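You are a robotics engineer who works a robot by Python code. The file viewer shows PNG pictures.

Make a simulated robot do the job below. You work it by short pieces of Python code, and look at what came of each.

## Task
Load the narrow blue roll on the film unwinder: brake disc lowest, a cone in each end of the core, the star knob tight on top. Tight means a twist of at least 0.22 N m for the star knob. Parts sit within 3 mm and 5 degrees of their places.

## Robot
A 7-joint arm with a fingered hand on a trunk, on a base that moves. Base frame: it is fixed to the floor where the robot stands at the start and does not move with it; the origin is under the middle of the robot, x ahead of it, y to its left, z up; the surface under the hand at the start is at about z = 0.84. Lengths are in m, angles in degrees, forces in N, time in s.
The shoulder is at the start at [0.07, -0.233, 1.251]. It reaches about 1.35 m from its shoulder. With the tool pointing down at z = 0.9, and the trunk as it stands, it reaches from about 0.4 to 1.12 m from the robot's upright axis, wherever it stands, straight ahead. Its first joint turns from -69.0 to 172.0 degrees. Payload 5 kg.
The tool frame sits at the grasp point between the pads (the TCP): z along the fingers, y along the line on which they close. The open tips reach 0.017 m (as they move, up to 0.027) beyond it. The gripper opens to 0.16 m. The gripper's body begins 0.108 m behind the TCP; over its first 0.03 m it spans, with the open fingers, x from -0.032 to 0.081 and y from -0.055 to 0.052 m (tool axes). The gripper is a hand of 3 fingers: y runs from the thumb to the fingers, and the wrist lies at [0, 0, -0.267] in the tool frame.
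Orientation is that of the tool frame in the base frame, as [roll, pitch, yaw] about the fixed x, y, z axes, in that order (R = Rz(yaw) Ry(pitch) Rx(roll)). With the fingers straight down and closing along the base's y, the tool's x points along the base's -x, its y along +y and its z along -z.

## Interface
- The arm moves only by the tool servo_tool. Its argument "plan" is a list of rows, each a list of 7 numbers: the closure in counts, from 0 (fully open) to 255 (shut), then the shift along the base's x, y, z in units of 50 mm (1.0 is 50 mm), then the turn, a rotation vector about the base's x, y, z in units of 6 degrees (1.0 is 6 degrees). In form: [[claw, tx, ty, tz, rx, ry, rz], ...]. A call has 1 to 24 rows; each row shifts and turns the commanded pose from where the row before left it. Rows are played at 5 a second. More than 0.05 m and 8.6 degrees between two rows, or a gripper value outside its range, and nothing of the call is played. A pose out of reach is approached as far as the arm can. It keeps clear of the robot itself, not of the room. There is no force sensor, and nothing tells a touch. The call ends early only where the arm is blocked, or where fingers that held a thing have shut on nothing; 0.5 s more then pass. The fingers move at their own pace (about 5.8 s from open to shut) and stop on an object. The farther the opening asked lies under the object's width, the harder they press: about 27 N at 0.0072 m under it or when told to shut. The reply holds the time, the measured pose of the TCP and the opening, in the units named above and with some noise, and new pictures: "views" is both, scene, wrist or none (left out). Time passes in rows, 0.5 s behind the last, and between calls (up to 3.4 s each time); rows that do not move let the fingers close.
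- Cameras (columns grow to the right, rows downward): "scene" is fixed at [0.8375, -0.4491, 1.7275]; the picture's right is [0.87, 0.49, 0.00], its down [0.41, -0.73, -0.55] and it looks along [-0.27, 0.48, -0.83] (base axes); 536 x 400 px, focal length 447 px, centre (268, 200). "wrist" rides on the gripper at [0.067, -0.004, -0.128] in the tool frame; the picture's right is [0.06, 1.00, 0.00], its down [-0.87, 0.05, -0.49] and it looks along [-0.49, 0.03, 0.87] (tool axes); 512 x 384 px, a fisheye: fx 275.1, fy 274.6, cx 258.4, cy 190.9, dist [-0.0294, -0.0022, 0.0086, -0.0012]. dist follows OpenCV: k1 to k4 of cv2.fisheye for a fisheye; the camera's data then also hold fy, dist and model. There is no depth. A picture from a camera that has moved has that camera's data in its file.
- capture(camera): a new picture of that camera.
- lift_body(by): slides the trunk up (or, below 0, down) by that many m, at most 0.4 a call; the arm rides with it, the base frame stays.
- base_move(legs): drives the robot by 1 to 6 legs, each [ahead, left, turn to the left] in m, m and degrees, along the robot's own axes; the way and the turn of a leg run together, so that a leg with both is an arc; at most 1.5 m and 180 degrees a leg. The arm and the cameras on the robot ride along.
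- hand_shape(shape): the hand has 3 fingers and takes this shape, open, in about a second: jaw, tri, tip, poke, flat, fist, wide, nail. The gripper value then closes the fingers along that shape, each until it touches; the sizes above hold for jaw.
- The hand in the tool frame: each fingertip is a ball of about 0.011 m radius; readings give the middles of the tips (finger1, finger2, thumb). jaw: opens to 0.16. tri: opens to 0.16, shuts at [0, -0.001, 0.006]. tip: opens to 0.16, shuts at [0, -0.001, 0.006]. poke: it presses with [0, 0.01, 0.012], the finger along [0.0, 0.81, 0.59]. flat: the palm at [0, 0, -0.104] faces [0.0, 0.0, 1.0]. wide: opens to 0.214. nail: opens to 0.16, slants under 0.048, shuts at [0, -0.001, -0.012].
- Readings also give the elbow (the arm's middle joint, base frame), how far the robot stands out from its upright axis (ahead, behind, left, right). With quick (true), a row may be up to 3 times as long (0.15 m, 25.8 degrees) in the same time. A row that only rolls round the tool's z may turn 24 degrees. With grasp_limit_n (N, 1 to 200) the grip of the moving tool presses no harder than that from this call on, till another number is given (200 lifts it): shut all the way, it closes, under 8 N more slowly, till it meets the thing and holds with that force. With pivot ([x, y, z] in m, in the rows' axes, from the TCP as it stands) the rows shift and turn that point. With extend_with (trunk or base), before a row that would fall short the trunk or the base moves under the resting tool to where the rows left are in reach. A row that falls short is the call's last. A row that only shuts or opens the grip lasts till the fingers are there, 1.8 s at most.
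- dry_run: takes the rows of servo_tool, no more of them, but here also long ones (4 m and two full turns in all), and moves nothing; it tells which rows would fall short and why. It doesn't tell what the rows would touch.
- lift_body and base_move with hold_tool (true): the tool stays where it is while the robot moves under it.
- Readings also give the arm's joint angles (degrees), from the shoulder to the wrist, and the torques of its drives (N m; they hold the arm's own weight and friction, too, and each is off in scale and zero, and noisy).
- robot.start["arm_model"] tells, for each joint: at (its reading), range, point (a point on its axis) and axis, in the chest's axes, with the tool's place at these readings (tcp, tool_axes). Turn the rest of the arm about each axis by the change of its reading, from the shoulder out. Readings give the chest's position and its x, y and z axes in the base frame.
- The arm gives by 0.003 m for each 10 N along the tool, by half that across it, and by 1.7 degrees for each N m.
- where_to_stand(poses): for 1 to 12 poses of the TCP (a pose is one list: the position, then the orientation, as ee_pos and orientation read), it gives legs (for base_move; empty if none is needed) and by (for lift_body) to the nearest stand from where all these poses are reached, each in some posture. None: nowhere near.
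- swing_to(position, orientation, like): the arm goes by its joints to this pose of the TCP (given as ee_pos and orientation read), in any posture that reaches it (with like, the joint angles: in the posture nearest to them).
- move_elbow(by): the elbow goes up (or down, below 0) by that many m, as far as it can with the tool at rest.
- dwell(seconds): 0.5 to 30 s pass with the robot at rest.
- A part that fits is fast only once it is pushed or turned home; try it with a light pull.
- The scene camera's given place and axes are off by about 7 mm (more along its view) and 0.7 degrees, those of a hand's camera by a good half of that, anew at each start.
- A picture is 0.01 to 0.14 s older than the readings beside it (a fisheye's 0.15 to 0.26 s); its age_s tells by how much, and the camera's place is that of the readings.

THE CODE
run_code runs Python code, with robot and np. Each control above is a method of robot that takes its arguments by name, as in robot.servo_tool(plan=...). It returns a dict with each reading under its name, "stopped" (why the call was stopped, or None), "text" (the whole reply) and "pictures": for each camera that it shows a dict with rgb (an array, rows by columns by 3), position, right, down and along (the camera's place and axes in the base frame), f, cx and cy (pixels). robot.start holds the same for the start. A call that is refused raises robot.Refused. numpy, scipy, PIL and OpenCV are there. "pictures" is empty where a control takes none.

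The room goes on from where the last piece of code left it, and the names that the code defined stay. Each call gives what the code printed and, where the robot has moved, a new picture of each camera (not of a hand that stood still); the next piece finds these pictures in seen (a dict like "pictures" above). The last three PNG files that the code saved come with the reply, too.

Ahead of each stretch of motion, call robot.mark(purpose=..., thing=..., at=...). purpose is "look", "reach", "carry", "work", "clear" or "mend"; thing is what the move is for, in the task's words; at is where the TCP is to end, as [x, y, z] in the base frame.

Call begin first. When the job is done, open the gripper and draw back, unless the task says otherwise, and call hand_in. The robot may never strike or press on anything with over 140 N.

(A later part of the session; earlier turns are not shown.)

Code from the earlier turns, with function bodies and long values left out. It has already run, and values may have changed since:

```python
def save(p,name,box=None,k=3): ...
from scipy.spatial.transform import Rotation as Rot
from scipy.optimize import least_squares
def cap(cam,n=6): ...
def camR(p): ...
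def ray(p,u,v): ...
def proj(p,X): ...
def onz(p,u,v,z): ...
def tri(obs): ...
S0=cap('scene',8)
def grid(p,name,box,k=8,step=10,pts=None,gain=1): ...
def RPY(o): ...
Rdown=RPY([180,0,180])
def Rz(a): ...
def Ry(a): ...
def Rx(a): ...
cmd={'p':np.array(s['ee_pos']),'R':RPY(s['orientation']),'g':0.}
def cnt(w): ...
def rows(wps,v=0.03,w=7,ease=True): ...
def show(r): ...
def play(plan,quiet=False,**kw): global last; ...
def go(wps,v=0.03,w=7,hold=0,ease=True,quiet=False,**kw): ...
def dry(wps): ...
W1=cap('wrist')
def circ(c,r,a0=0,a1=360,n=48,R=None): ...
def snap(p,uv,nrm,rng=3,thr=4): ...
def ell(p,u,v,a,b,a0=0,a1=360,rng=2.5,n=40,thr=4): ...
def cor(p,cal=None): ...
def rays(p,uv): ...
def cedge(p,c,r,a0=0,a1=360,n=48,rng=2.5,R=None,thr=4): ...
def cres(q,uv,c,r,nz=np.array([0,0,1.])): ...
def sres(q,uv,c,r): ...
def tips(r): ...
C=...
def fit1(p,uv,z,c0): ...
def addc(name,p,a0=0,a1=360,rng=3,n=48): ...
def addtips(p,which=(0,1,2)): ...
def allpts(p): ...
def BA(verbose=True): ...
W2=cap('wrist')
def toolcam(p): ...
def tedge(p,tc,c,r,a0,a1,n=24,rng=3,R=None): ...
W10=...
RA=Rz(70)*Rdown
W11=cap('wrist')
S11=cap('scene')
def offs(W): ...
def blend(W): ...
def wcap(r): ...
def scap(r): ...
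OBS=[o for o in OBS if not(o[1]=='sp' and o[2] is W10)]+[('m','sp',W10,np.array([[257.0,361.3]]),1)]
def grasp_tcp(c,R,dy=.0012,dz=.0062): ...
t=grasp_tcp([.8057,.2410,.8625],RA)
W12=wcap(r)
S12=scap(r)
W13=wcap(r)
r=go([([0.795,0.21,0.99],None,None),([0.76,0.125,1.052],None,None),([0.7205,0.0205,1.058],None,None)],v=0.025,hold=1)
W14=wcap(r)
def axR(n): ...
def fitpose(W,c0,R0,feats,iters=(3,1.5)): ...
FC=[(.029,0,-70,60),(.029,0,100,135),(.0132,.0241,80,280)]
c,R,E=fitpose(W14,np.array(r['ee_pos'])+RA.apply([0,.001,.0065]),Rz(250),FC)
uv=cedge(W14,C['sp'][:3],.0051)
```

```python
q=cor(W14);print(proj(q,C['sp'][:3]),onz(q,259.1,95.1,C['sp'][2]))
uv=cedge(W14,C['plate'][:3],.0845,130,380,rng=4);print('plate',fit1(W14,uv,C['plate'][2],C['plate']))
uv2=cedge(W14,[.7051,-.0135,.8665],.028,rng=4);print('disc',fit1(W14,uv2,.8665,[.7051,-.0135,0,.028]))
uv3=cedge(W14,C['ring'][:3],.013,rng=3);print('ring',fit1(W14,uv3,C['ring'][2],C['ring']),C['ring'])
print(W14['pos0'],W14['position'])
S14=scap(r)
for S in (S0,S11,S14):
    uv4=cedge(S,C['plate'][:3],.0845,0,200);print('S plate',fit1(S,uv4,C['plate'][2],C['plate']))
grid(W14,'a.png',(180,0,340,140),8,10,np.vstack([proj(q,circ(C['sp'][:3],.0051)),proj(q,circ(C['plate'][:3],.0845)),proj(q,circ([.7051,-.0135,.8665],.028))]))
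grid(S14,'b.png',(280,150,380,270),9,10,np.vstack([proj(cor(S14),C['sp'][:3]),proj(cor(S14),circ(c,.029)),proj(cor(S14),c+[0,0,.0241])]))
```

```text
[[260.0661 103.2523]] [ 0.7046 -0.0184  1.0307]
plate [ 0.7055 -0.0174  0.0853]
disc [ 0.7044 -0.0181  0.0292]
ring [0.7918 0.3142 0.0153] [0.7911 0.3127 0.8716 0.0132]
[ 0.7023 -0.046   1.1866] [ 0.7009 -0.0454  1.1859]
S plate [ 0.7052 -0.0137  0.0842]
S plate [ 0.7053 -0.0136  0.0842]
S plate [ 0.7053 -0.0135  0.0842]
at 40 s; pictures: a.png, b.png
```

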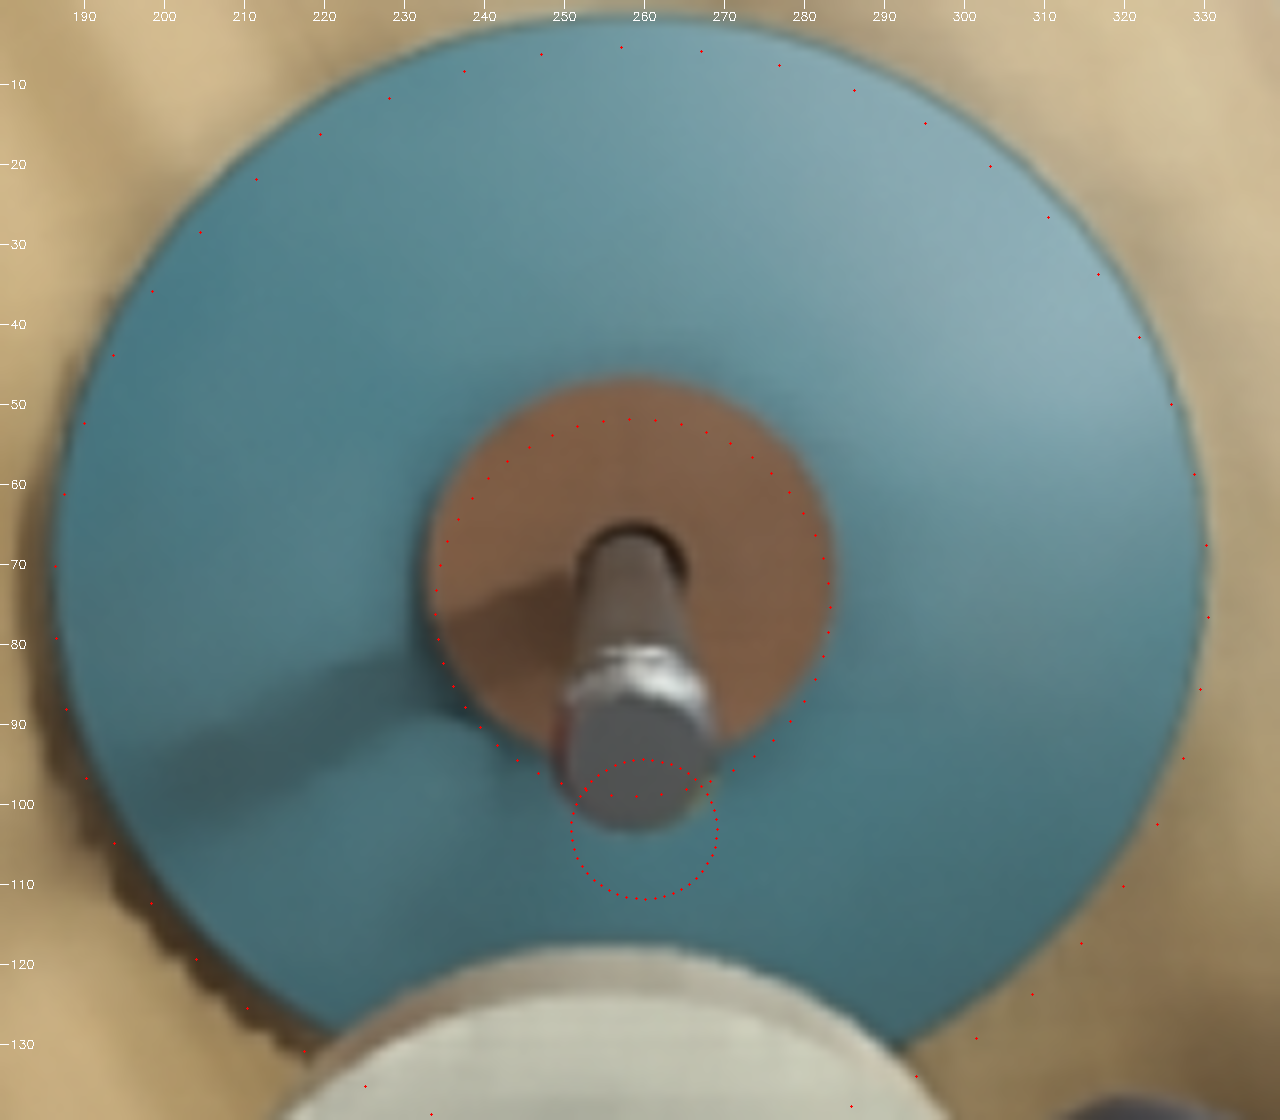

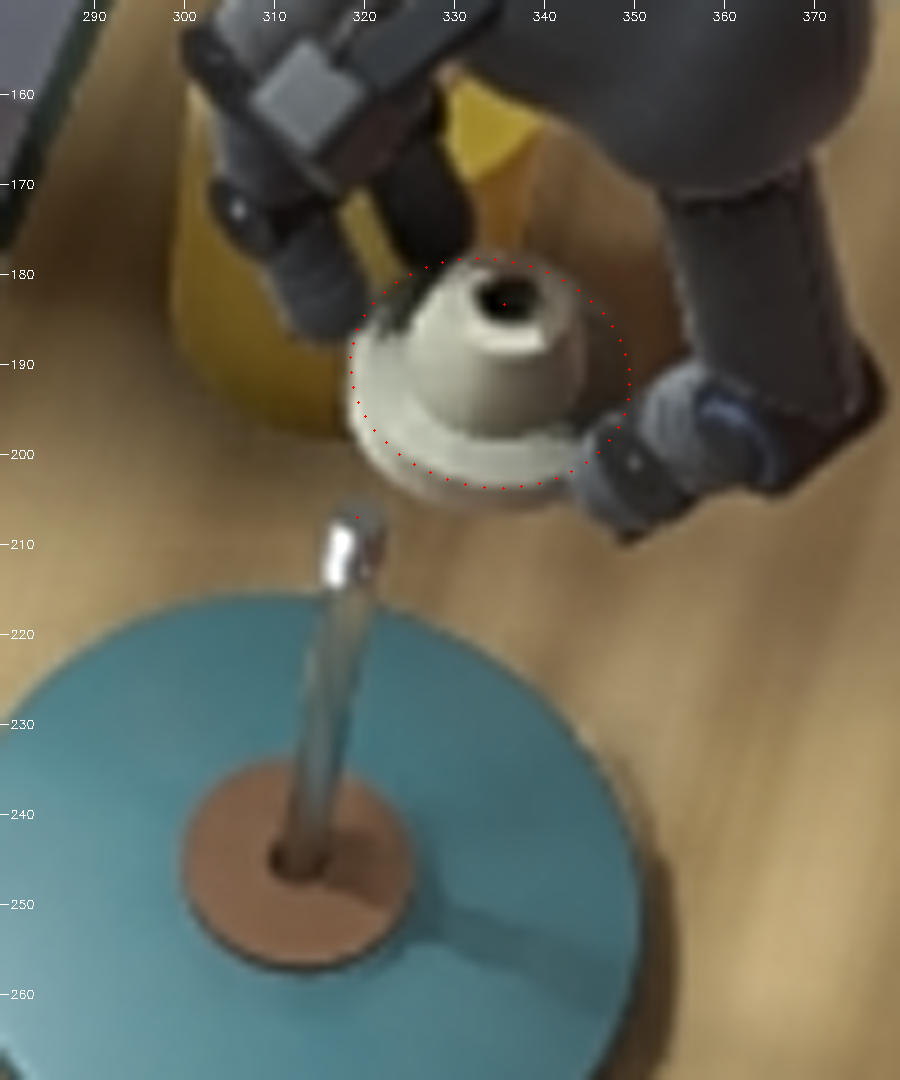

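```python
W15=wcap(r);print(W15['pos0'],W15['age_s'],W14['age_s'],W15['last']['text'],np.abs(W15['rgb']-W14['rgb']).mean(),np.abs(seen['wrist']['rgb']-W14['rgb']).mean())
r2=robot.dwell(seconds=0.5);show(r2)
W15=wcap(r2);print(W15['pos0'],W15['age_s'],np.abs(W15['rgb']-W14['rgb']).mean());q=cor(W15)
grid(W15,'a.png',(180,0,340,140),8,10,np.vstack([proj(q,circ(C['sp'][:3],.0051)),proj(q,circ(C['plate'][:3],.0845)),proj(q,circ([.7051,-.0135,.8665],.028))]))
```

```text
[ 0.7023 -0.046   1.1866] 0.244 0.244 taken 3.6232203730830435 4.088452657063802
t 40.2 pos [0.7187, 0.0196, 1.0582] ori [179.7, 0.0, -109.8] w 0.0503 stop None
  err mm [-1.8 -0.9  0.2] deg [0.1  0.28 0.2 ]
  q [126.5, 15.0, -119.6, 104.7, -62.6, 29.4, 17.4] tau [48.8, -0.13, 12.58, -11.28, -0.25, -0.05, -0.04]
  tips [[0.0147, 0.0366, 0.0065], [-0.0163, 0.0348, 0.0059], [-0.0007, -0.0371, 0.0055]] elbow [0.5244, -0.3493, 1.5659] chest [0.0049, -0.0025, 1.2505]
[ 0.7025 -0.0459  1.1867] 0.219 4.006432709870515
at 40 s; pictures: scene, wrist, a.png
```

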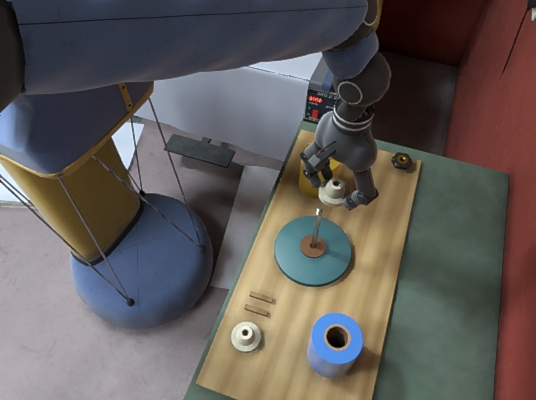

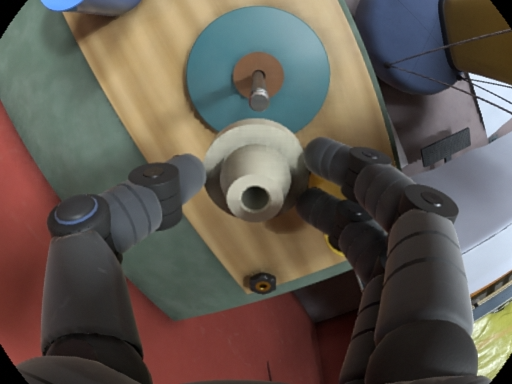

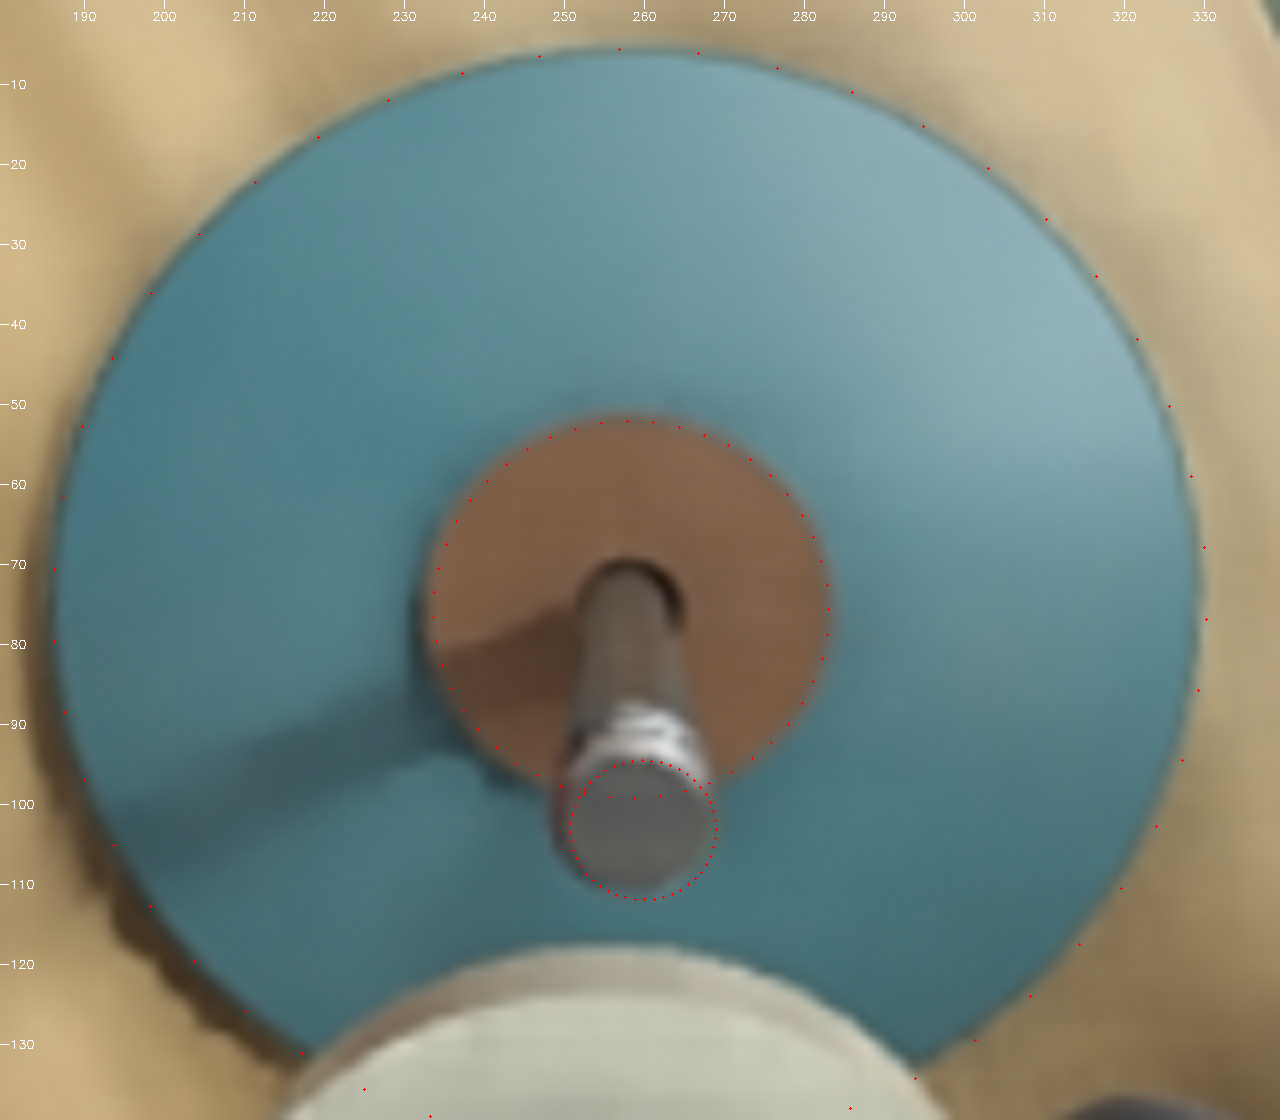

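```python
c,R,E=fitpose(W15,c,R,FC);sp=onz(cor(W15),259.2,102.3,1.0305);print(sp)
def place(rd,c,n,target,ntarget=(0,0,1)):
    """command pose that takes point c / axis n (seen at reading rd) to the target"""
    dR=axR(ntarget)*axR(n).inv() if ntarget[2]>0 else None
    p=np.array(rd['ee_pos']);pn=np.array(target)-dR.apply(c-p)
    return cmd['p']+(pn-p),dR*cmd['R']
n=R.apply([0,0,1.]);pt,Rt=place(r2,c-.011*n,n,sp+[0,0,.003]);print(pt,cmd['p'])
r=go([(pt+[0.002,0.005,.003],Rt,None),(pt,Rt,None)],v=0.012,hold=1)
```

```text
fit c [0.7179 0.0195 1.0514] axis [ 0.0009 -0.0084  1.    ] res 0.14 59
[ 0.7056 -0.0144  1.0305]
[ 0.7082 -0.0133  1.0511] [0.7205 0.0205 1.058 ]
t 41.7 pos [0.7076, -0.0143, 1.0527] ori [179.9, -0.2, -109.9] w 0.0503 stop None
  err mm [-0.6085 -1.0113  1.5829] deg [0.33 0.22 0.1 ]
  q [127.3, 18.0, -121.0, 108.3, -62.2, 27.9, 17.3] tau [47.96, -2.4, 11.46, -9.83, 0.04, -0.32, -0.12]
  tips [[0.0147, 0.0366, 0.0065], [-0.0163, 0.0348, 0.0059], [-0.0007, -0.0371, 0.0055]] elbow [0.5135, -0.3742, 1.5651] chest [0.0048, -0.0029, 1.2503]
at 42 s; pictures: scene, wrist
```

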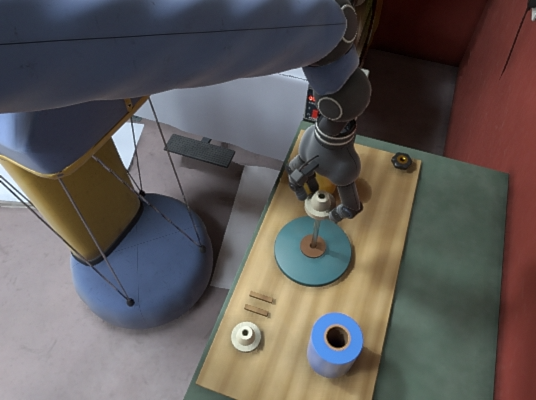

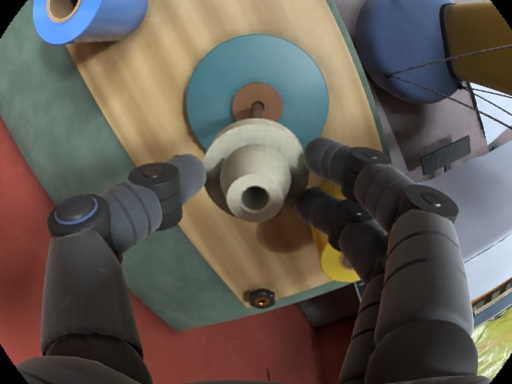

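```python
W16=wcap(r);S16=scap(r)
c,R,E=fitpose(W16,np.array(r['ee_pos'])+RA.apply([0,.001,.0065]),Rz(250),FC)
for W in (W15,W16):
    uv=cedge(W,C['plate'][:3],.0845,150,360,rng=3);print('plate',fit1(W,uv,C['plate'][2],C['plate']))
q=cor(W16)
grid(W16,'a.png',(170,20,350,240),6,10,np.vstack([E,uv]+[proj(q,[[c[0]+.006*k*.94,c[1]-.006*k*.342,z]]) for k in(-1,1) for z in np.arange(.867,.92,.005)]))
```

```text
fit c [ 0.706  -0.0142  1.0451] axis [0.0002 0.0013 1.    ] res 0.12 59
plate [ 0.7056 -0.0144  0.0842]
plate [ 0.7053 -0.0151  0.0848]
at 42 s; pictures: a.png
```

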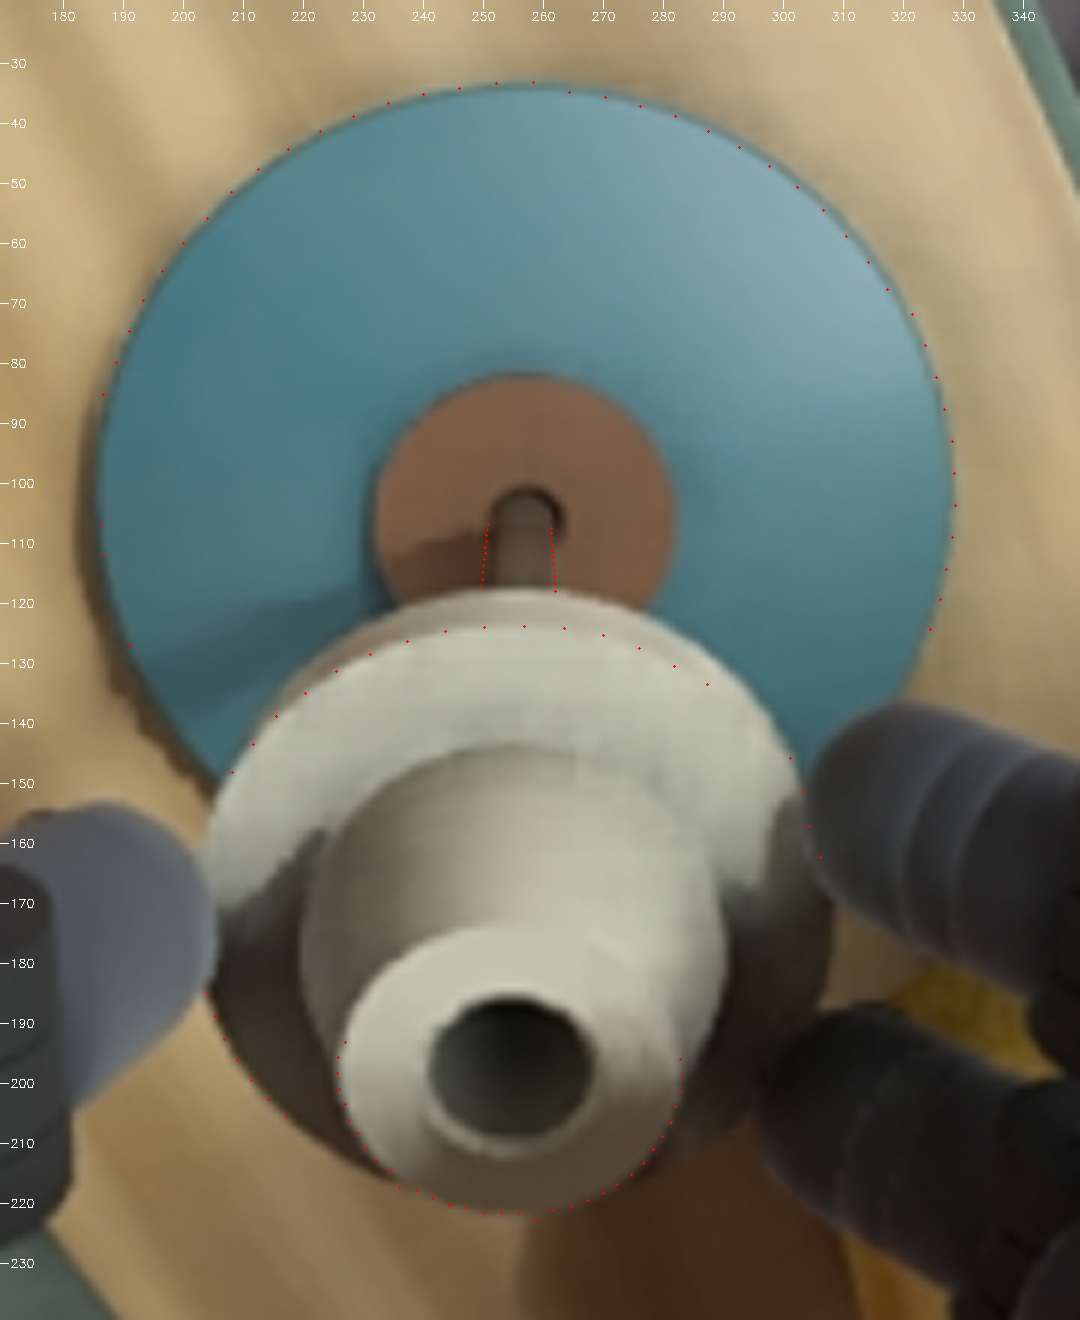

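```python
def inhand(W,c,R):
    r=W['r'];Ri=RPY(r['orientation']).inv();return Ri.apply(c-np.array(r['ee_pos'])),Ri.apply(R.apply([0,0,1.]))
h0=inhand(W16,c,R);print(h0)
p0=cmd['p']+[-.0006,-.0005,0]
r=go([(p0+[0,0,-.002],None,None),(p0+[0,0,-.011],None,None)],v=0.003)
W17=wcap(r);c,R,E=fitpose(W17,np.array(r['ee_pos'])+RPY(r['orientation']).apply(h0[0]),Rz(250),FC);h1=inhand(W17,c,R);print(h1)
if not r['stopped'] and np.linalg.norm(h1[0]-h0[0])<.0013 and np.linalg.norm(h1[1]-h0[1])<.025 and r['ee_pos'][2]-cmd['p'][2]<.003:
    r=go([(p0+[-.0001,.0002,-.048],None,None)],v=0.007)
    W17=wcap(r);c,R,E=fitpose(W17,np.array(r['ee_pos'])+RPY(r['orientation']).apply(h0[0]),Rz(250),FC);print(inhand(W17,c,R))
grid(W17,'a.png',(170,90,350,240),7,10)
```

```text
(array([0.0004, 0.0015, 0.0076]), array([ 0.0022,  0.002 , -1.    ]))
t 43.3 pos [0.706, -0.0145, 1.0413] ori [-180.0, -0.2, -109.9] w 0.0507 stop None
  err mm [-1.6085 -0.7113  1.1829] deg [0.3  0.12 0.1 ]
  q [126.6, 18.0, -121.1, 108.7, -61.9, 26.9, 17.6] tau [48.96, -1.84, 12.45, -10.48, -0.76, -0.06, -0.32]
  tips [[0.0151, 0.0353, 0.0064], [-0.0163, 0.0348, 0.0059], [-0.0007, -0.0371, 0.0055]] elbow [0.5202, -0.3748, 1.5583] chest [0.005, -0.0027, 1.2503]
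fit c [ 0.705  -0.0147  1.0343] axis [-0.0031 -0.0084  1.    ] res 0.15 55
(array([0.0005, 0.0009, 0.007 ]), array([ 0.0124,  0.    , -0.9999]))
t 45.2 pos [0.7054, -0.0137, 1.003] ori [179.9, -0.3, -109.9] w 0.0498 stop None
  err mm [-2.1085 -0.1113 -0.1171] deg [0.24 0.25 0.1 ]
  q [124.0, 17.6, -122.4, 109.1, -60.2, 23.8, 18.4] tau [46.65, -0.83, 12.88, -6.7, -0.33, 0.44, -0.31]
  tips [[0.0151, 0.0353, 0.0064], [-0.0163, 0.0348, 0.0059], [-0.0007, -0.0371, 0.0055]] elbow [0.5352, -0.3699, 1.5398] chest [0.0051, -0.0027, 1.2508]
fit c [ 0.7045 -0.0136  0.9956] axis [-0.0041  0.0149  0.9999] res 0.11 58
(array([0.0002, 0.0009, 0.0074]), array([-0.0074,  0.0106, -0.9999]))
at 45 s; pictures: scene, wrist, a.png
```

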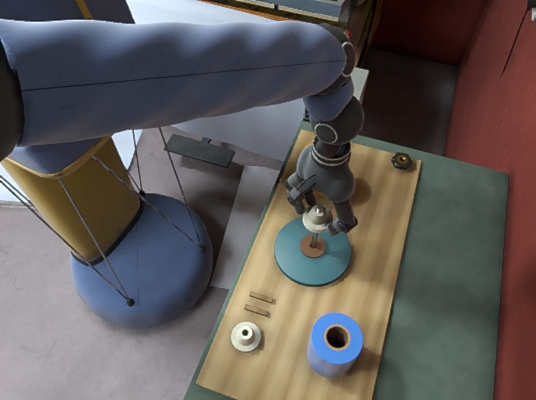

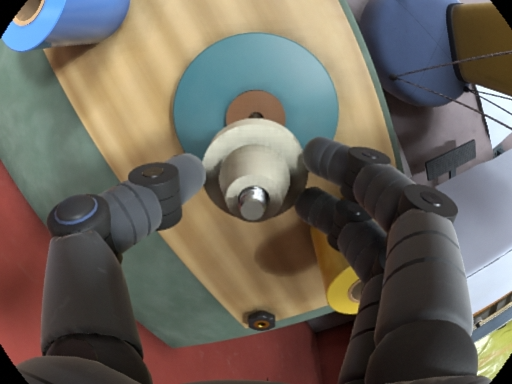

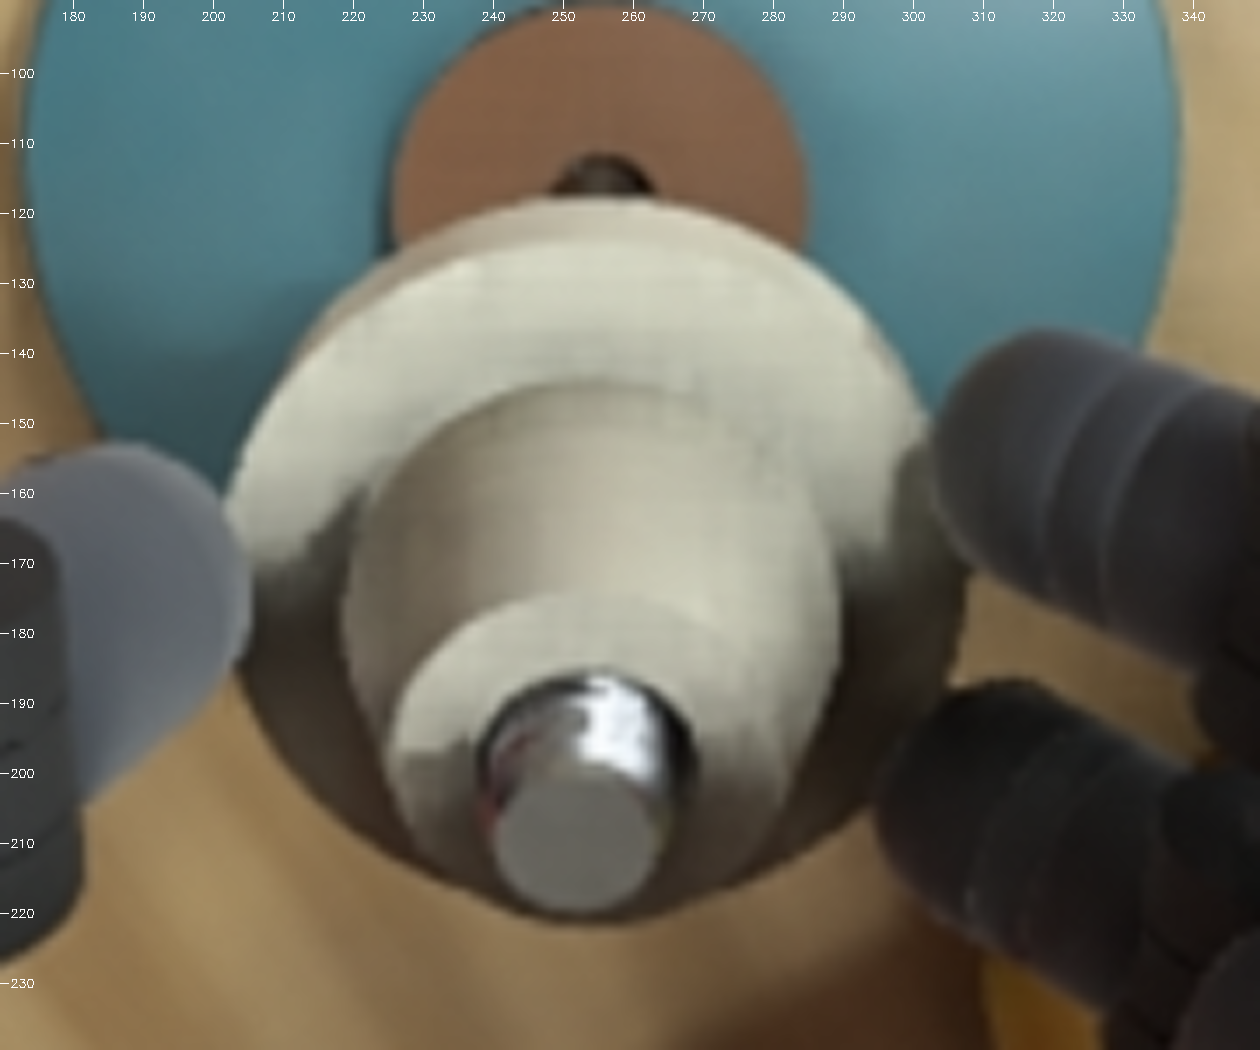

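```python
W17=wcap(r)
r=go([([cmd['p'][0]+.0002,cmd['p'][1],0.935],None,None)],v=0.010)
if not r['stopped']:
    robot.mark(purpose='clear',thing='lower cone',at=[0.706,-0.014,1.06])
    r=play([[cnt(.072),0,0,0,0,0,0]])
C['bin']=[.832,-.193,.946,.019];C['blue']=[.832,-.193,.944,.045]
print(tri([(cor(S0),336.8,336.7),(cor(W16),62,5)]))
grid(W16,'a.png',(20,0,170,70),9,10);grid(W17,'b.png',(0,0,150,70),9,10)
```

```text
t 47.3 pos [0.706, -0.0134, 0.9362] ori [180.0, -0.3, -109.8] w 0.0498 stop None
  err mm [-1.7085  0.1887  1.2   ] deg [0.2  0.16 0.2 ]
  q [119.3, 16.8, -124.3, 109.2, -58.0, 18.4, 19.0] tau [46.93, -2.9, 11.76, -6.74, -0.07, 0.45, -0.12]
  tips [[0.0151, 0.0353, 0.0064], [-0.0163, 0.0348, 0.0059], [-0.0007, -0.0371, 0.0055]] elbow [0.5565, -0.3661, 1.4993] chest [0.0054, -0.0027, 1.2502]
t 48.5 pos [0.7047, -0.0135, 0.9357] ori [179.9, -0.2, -109.8] w 0.0716 stop None
  err mm [-3.0085  0.0887  0.7   ] deg [0.33 0.22 0.2 ]
  q [119.3, 16.8, -124.3, 109.2, -57.9, 18.5, 19.0] tau [48.85, -2.09, 13.11, -8.73, -0.07, -0.33, -0.12]
  tips [[0.0149, 0.0457, 0.006], [-0.0149, 0.0459, 0.0059], [-0.0005, -0.0484, 0.0056]] elbow [0.5575, -0.3635, 1.5011] chest [0.005, -0.0027, 1.2502]
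(array([ 0.8362, -0.1955,  0.9587]), array([0.0014, 0.0014]))
at 49 s; pictures: scene, wrist, a.png, b.png
```

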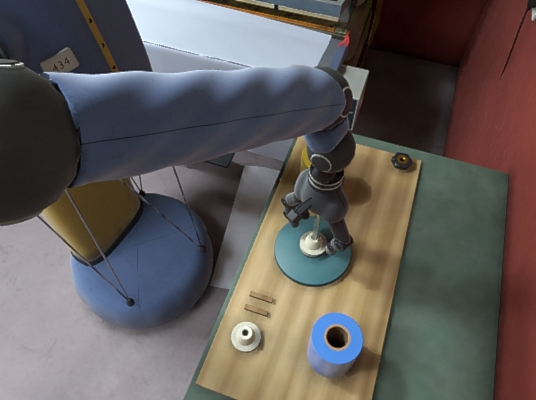

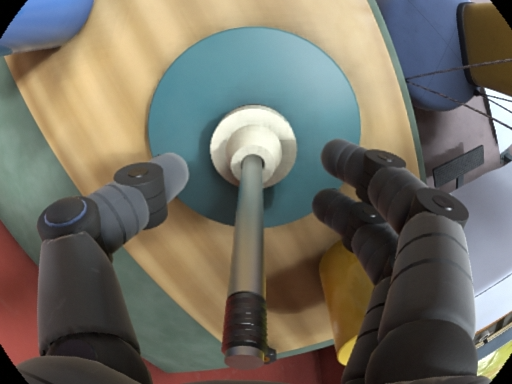

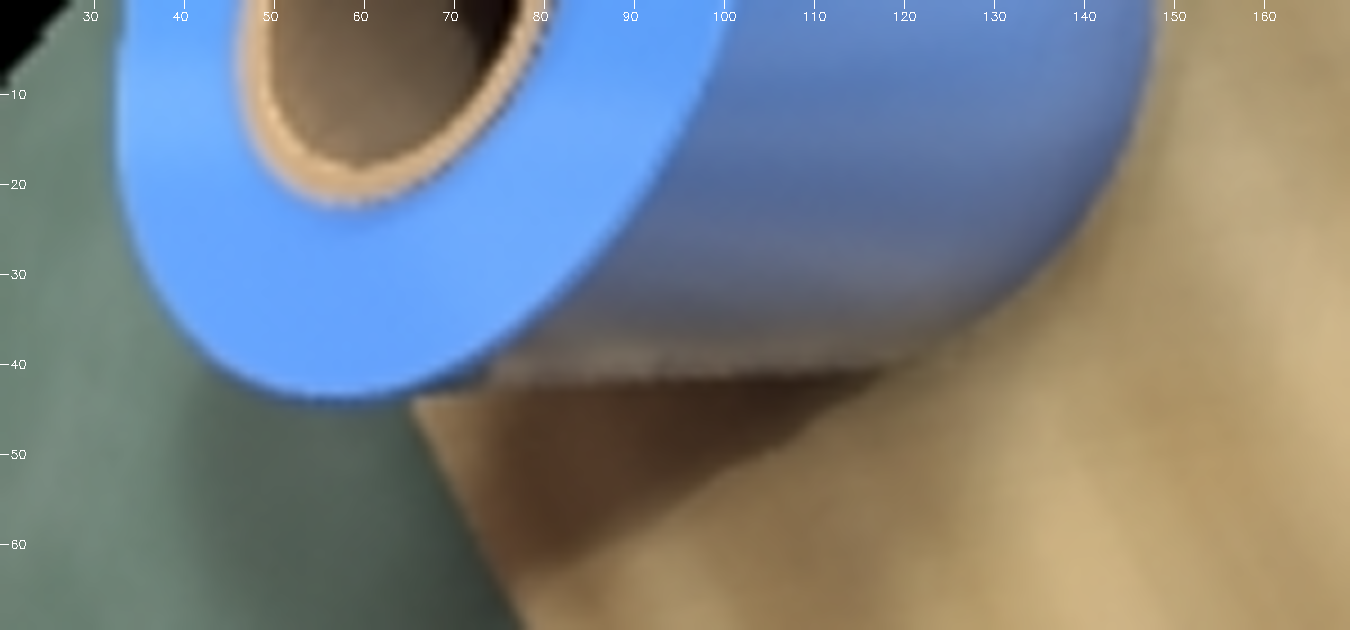

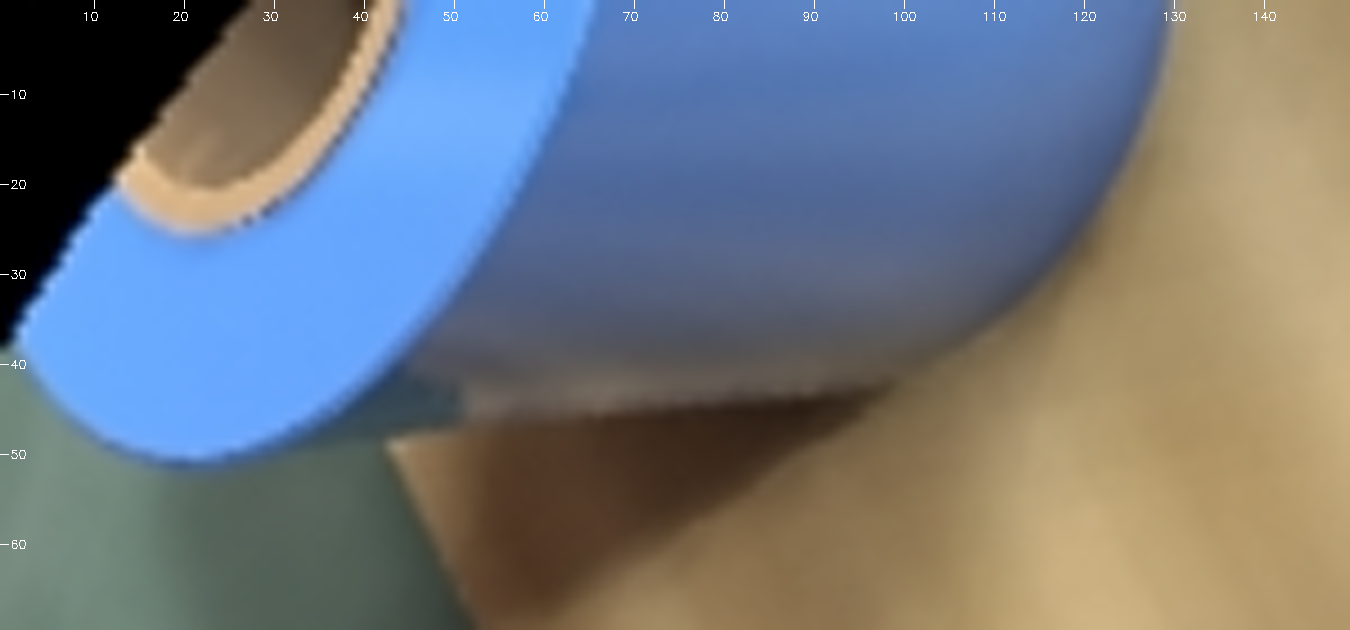

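```python
W18=wcap(r);S18=scap(r)
fitpose(W18,[.7055,-.014,.878],Rz(250),[(.029,0,-150,150),(.0132,.0241,60,140),(.0132,.0241,220,300)])
C['bin']=[.836,-.196,.961,.019];C['blue']=[.836,-.196,.959,.045]
for p in (S0,W16,W17): addc('bin',p);addc('blue',p)
addc('plate',W15,150,360);addc('plate',W16,150,360);addc('plate',W18,170,330);OBS+=[('m','sp',W15,np.array([[259.2,102.3]]),1)]
BA(False);C['cBtop'][3]=.013
RB=Rz(130)*Rdown;b=np.array(C['bin'][:3])
robot.mark(purpose='reach',thing='blue roll',at=[float(b[0]),float(b[1]),0.945])
r=go([([0.712,-0.04,1.01],Rz(76)*Rdown,cnt(.085)),([0.745,-0.095,1.05],Rz(95)*Rdown,cnt(.10)),([0.815,-0.175,1.04],Rz(122)*Rdown,cnt(.108)),([b[0]+.003,b[1]+.001,1.0],RB,cnt(.108))],v=0.025,hold=0)
```

```text
fit c [ 0.7041 -0.0156  0.8831] axis [0.0704 0.1582 0.9849] res 0.42 50
bin 48 [ 0.8351 -0.1973  0.0186] 0.12
blue 46 [ 0.8349 -0.1974  0.0449] 0.19
bin 14 [ 0.8368 -0.1943  0.0173] 0.55
blue 24 [ 0.8328 -0.1998  0.0449] 0.14
bin 9 [ 0.8338 -0.2008  0.0235] 0.49
blue 12 [ 0.8322 -0.1957  0.0434] 0.19
plate 32 [ 0.7053 -0.0146  0.0841] 0.56
plate 30 [ 0.7057 -0.0148  0.0849] 0.57
plate 35 [ 0.7055 -0.0133  0.0847] 0.68
w [ 2.5193 -0.4862  2.4707] [-0.2617  0.1892 -0.2053] sd [0.2382 0.2661 0.3901] [0.0525 0.0484 0.0539]
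s [  3.0668   1.6661 -18.3941] [ 0.0505 -0.1079  0.0616] tipr [0.0103 0.0119] cost 254.7413894855244
disc [0.7039 0.2788 0.8543 0.0283] sd [0.2923 0.1758 0.8024 0.1976]
cAtop [0.8055 0.241  0.8855 0.0131] sd [0.148  0.1468 0.3822 0.1127]
cAfl [0.8054 0.2411 0.8615 0.0291] sd [0.1481 0.1458 0.4038 0.1284]
ring [0.7912 0.3127 0.8716 0.0131] sd [0.1461 0.1698 0.3802 0.1278]
yel [0.6352 0.156  0.9589 0.0449] sd [0.1991 0.2782 0.4862 0.2105]
yelin [0.635  0.1564 0.9611 0.0189] sd [0.1805 0.2321 0.4227 0.1372]
plate [ 0.7055 -0.0138  0.8623  0.0845] sd [0.2491 0.2406 0.6533 0.221 ]
sp [ 0.7056 -0.014   1.0306  0.0051] sd [0.2491 0.2187 0.4953 0.0997]
cBtop [ 0.6762 -0.2512  0.8836 -0.015 ] sd [0.5061 0.9117 1.1268    nan]
bin [ 0.8355 -0.1976  0.9604  0.0207] sd [0.7652 0.6499 0.985  0.3891]
blue [ 0.8344 -0.1982  0.9574  0.0447] sd [0.7471 0.6219 1.0009 0.3658]
c1 [0.8329 0.3534 0.8494] sd [0.5568 0.4822 0.8284]
c2 [0.5199 0.2983 0.8475] sd [0.7574 0.7269 2.2854]
r1 [ 0.6361 -0.1637  0.8565] sd [0.6041 0.9002 1.6435]
r2 [ 0.6847 -0.1547  0.8588] sd [0.5726 0.8612 1.612 ]
r3 [ 0.6433 -0.2019  0.857 ] sd [0.6318 0.9924 1.5592]
r4 [ 0.6912 -0.1935  0.8573] sd [0.6051 0.9881 1.62  ]
t 52.0 pos [0.8361, -0.1965, 1.0015] ori [180.0, 0.2, -49.9] w 0.1069 stop None
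  err mm [-2.4487  0.0595  1.5   ] deg [0.15 0.13 0.1 ]
  q [120.8, 28.1, -126.8, 93.9, -67.1, 25.1, -68.0] tau [51.64, -9.39, 13.86, -10.74, 0.15, -0.33, 0.01]
  tips [[0.0151, 0.0642, 0.0067], [-0.0144, 0.0634, 0.0071], [0.0005, -0.0651, 0.005]] elbow [0.5225, -0.471, 1.4908] chest [0.0052, -0.0043, 1.2496]
at 52 s; pictures: scene, wrist
```

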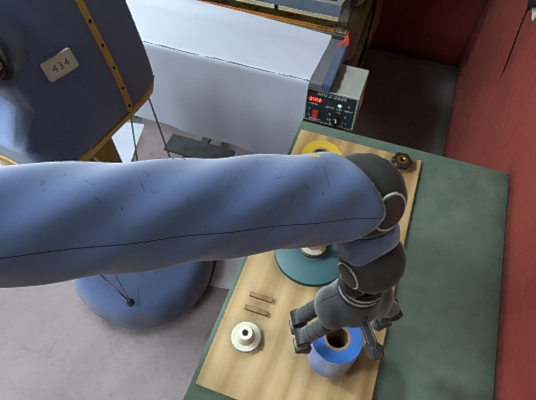

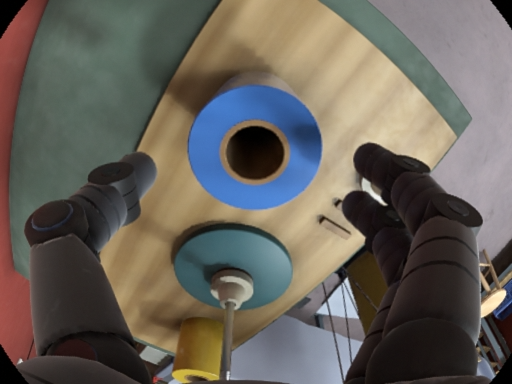

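```python
W19=wcap(r)
OBS=[o for o in OBS if not(o[1]=='bin' and (o[2] is W16 or o[2] is W17)) and not(o[1]=='plate' and any(o[2] is w for w in(W15,W16,W18)))]
C['bin'][3]=.019
addc('bin',W19,rng=4);addc('blue',W19,rng=4);addc('plate',W15,170,340,rng=2);addc('plate',W16,170,340,rng=2);addc('plate',W18,185,315,rng=2);addtips(W19,(0,2))
BA(True);C['cBtop'][3]=.013
for W,nm,box,k in((W18,'a.png',(195,90,315,200),9),(W19,'b.png',(190,250,280,325),12)):
    q=cor(W);grid(W,nm,box,k,10,np.vstack([proj(q,circ([.7055,-.014,z],rr)) for z,rr in[(.8783,.029),(.9024,.0132)]]+[proj(q,circ([.7055,-.014,z],rr,220,360,20)) for z,rr in[(.8623,.028)]]))
```

```text
bin 48 [ 0.836  -0.1967  0.0189] 0.19
blue 38 [ 0.8358 -0.1963  0.0449] 0.48
plate 31 [ 0.7069 -0.0128  0.085 ] 0.54
plate 34 [ 0.7061 -0.015   0.0845] 0.58
plate 34 [ 0.7057 -0.0129  0.0849] 0.59
w [ 2.0961 -0.1696  2.9404] [-0.2161  0.3504 -0.244 ] sd [0.241  0.2347 0.3908] [0.0557 0.0513 0.0502]
s [  3.9647   2.1297 -16.5534] [ 0.0694 -0.1249 -0.0225] tipr [0.0103 0.0117] cost 226.15982101294082
disc [0.7038 0.279  0.8542 0.0283] sd [0.2928 0.1758 0.8019 0.1982]
cAtop [0.8056 0.2412 0.8851 0.0132] sd [0.1466 0.1439 0.3831 0.1131]
cAfl [0.8055 0.2414 0.8611 0.0291] sd [0.1469 0.1433 0.4045 0.1291]
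ring [0.7911 0.3129 0.8714 0.0132] sd [0.1444 0.1669 0.3824 0.1277]
yel [0.6354 0.156  0.9589 0.0448] sd [0.1978 0.2859 0.4818 0.2101]
yelin [0.6352 0.1564 0.961  0.0189] sd [0.1798 0.2431 0.4199 0.137 ]
plate [ 0.7059 -0.0132  0.8622  0.0844] sd [0.2407 0.2315 0.6222 0.2155]
sp [ 0.706  -0.0138  1.0304  0.0051] sd [0.2309 0.2067 0.4861 0.0997]
cBtop [ 0.6769 -0.2502  0.8831 -0.0183] sd [0.4639 0.5876 0.8467    nan]
bin [ 0.8356 -0.1975  0.9613  0.0187] sd [0.3933 0.4514 1.4165 0.2339]
blue [ 0.8352 -0.1968  0.957   0.0447] sd [0.2214 0.2068 0.5185 0.1905]
c1 [0.8327 0.3538 0.8492] sd [0.5572 0.4824 0.8359]
c2 [0.5198 0.2982 0.8473] sd [0.7482 0.7221 2.2462]
r1 [ 0.6368 -0.163   0.8562] sd [0.5879 0.7722 1.4625]
r2 [ 0.6853 -0.1539  0.8586] sd [0.5493 0.7403 1.4282]
r3 [ 0.644  -0.2011  0.8567] sd [0.6137 0.8185 1.3565]
r4 [ 0.6919 -0.1926  0.857 ] sd [0.5753 0.8293 1.4217]
[('c', 'disc', 6.9), ('c', 'ring', 4.5), ('c', 'yelin', 3.3), ('c', 'yel', 10.1), ('c', 'disc', 16.7), ('c', 'ring', 3.0), ('c', 'yelin', 6.8), ('c', 'yel', 5.9), ('c', 'disc', 4.7), ('c', 'yelin', 4.2), ('c', 'yel', 7.6), ('c', 'cAtop', 5.5), ('c', 'plate', 3.5), ('c', 'plate', 5.4), ('p', 'c1', 0.2), ('p', 'c1', 0.1), ('p', 'c1', 0.0), ('p', 'c2', 0.0), ('p', 'c2', 0.0), ('t', 0, 5.4), ('t', 1, 8.4), ('t', 2, 3.9), ('t', 0, 1.4), ('t', 1, 3.5), ('t', 2, 4.0), ('m', 'ring', 1.0), ('m', 'cAtop', 1.0), ('m', 'cAtop', 4.0), ('c', 'disc', 7.1), ('c', 'ring', 3.3), ('c', 'cAtop', 3.6), ('p', 'c1', 0.5), ('c', 'sp', 6.6), ('c', 'sp', 11.2), ('c', 'plate', 15.4), ('c', 'plate', 5.2), ('c', 'yelin', 3.9), ('c', 'yelin', 3.9), ('m', 'sp', 0.7), ('m', 'sp', 5.9), ('m', 'cBtop', 0.1), ('m', 'cBtop', 0.2), ('m', 'cBtop', 0.2), ('p', 'r1', 0.1), ('p', 'r1', 0.3), ('p', 'r1', 0.2), ('p', 'r2', 0.0), ('p', 'r2', 0.4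), ('p', 'r2', 0.7), ('p', 'r3', 0.4), ('p', 'r3', 0.4), ('p', 'r3', 0.0), ('p', 'r4', 0.3), ('p', 'r4', 1.0), ('p', 'r4', 0.9), ('c', 'ring', 3.0), ('c', 'cAtop', 3.1), ('t', 0, 2.8), ('t', 1, 6.9), ('t', 2, 4.3), ('m', 'cAtop', 5.6), ('p', 'c1', 1.2), ('c', 'sp', 4.5), ('c', 'plate', 2.6), ('m', 'sp', 0.3), ('c', 'cAfl', 6.2), ('c', 'cAfl', 4.2), ('c', 'cAfl', 5.1), ('c', 'cAfl', 7.4), ('c', 'cAtop', 4.2), ('c', 'ring', 1.7), ('t', 0, 6.9), ('t', 1, 20.8), ('t', 2, 8.4), ('c', 'bin', 2.1), ('c', 'blue', 5.3), ('c', 'blue', 9.3), ('c', 'blue', 6.4), ('m', 'sp', 1.7), ('c', 'bin', 4.9), ('c', 'blue', 11.6), ('c', 'plate', 26.8), ('c', 'plate', 9.5), ('c', 'plate', 2.4), ('t', 0, 3.4), ('t', 2, 3.4)]
at 52 s; pictures: a.png, b.png
```

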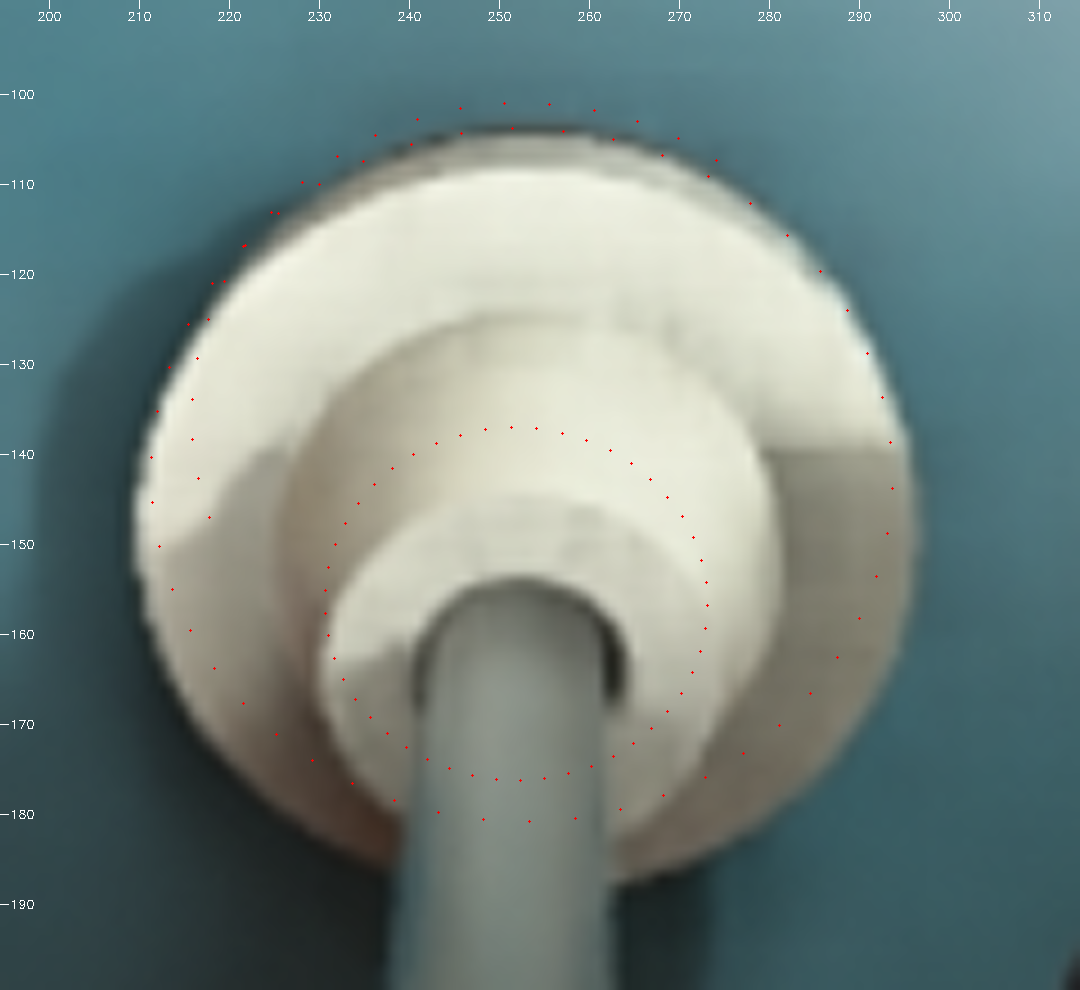

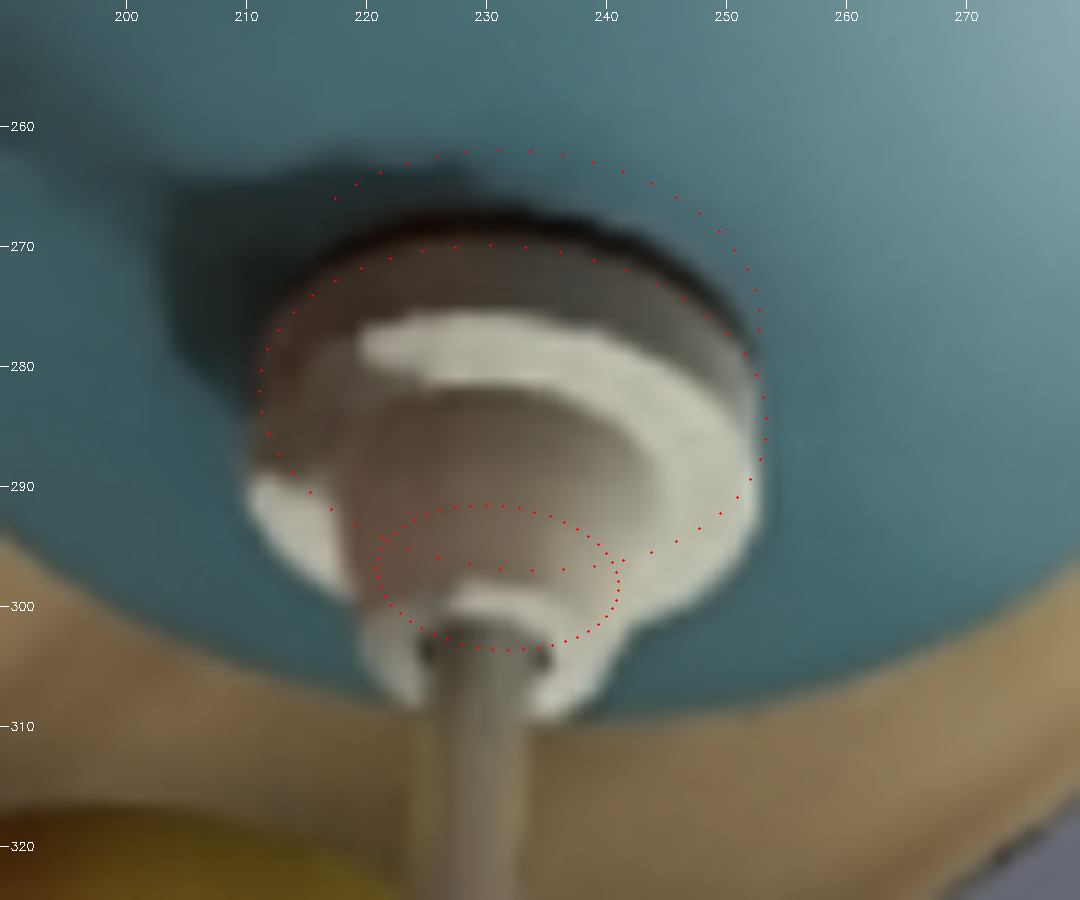

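```python
def multifit(Ws,c0,r,arcs=None,fixr=False):
    c=np.array([*c0,r])
    for rng in(3,1.5):
        E=[cedge(W,c[:3],c[3],*(arcs[i] if arcs else(0,360)),rng=rng) for i,W in enumerate(Ws)]
        o=least_squares(lambda x:np.concatenate([cres(cor(W),e,x[:3],x[3]) for W,e in zip(Ws,E)]+[[(x[3]-r)*(1e5 if fixr else 0)]]),c,x_scale=.001,loss='cauchy',f_scale=.4);c=o.x
    print(c,np.median(abs(o.fun)),[len(e) for e in E]);return c
multifit([W10,W15,W16,S11],[.7055,-.014,.876],.028)
multifit([W18,W19],[.7055,-.014,.888],.029)
multifit([W18,W19],[.7055,-.014,.912],.0132)
grid(W19,'a.png',(160,70,340,330),5,20,np.vstack([o[3] for o in OBS if o[2] is W19]),gain=1.4)
```

```text
[ 0.7051 -0.015   0.8774  0.0281] 0.40736719306665875 [44, 42, 37, 47]
[ 0.7053 -0.0128  0.8882  0.0292] 0.16393631469037726 [43, 44]
[ 0.7053 -0.0129  0.9125  0.0131] 0.16795112200851203 [42, 42]
at 52 s; pictures: a.png
```

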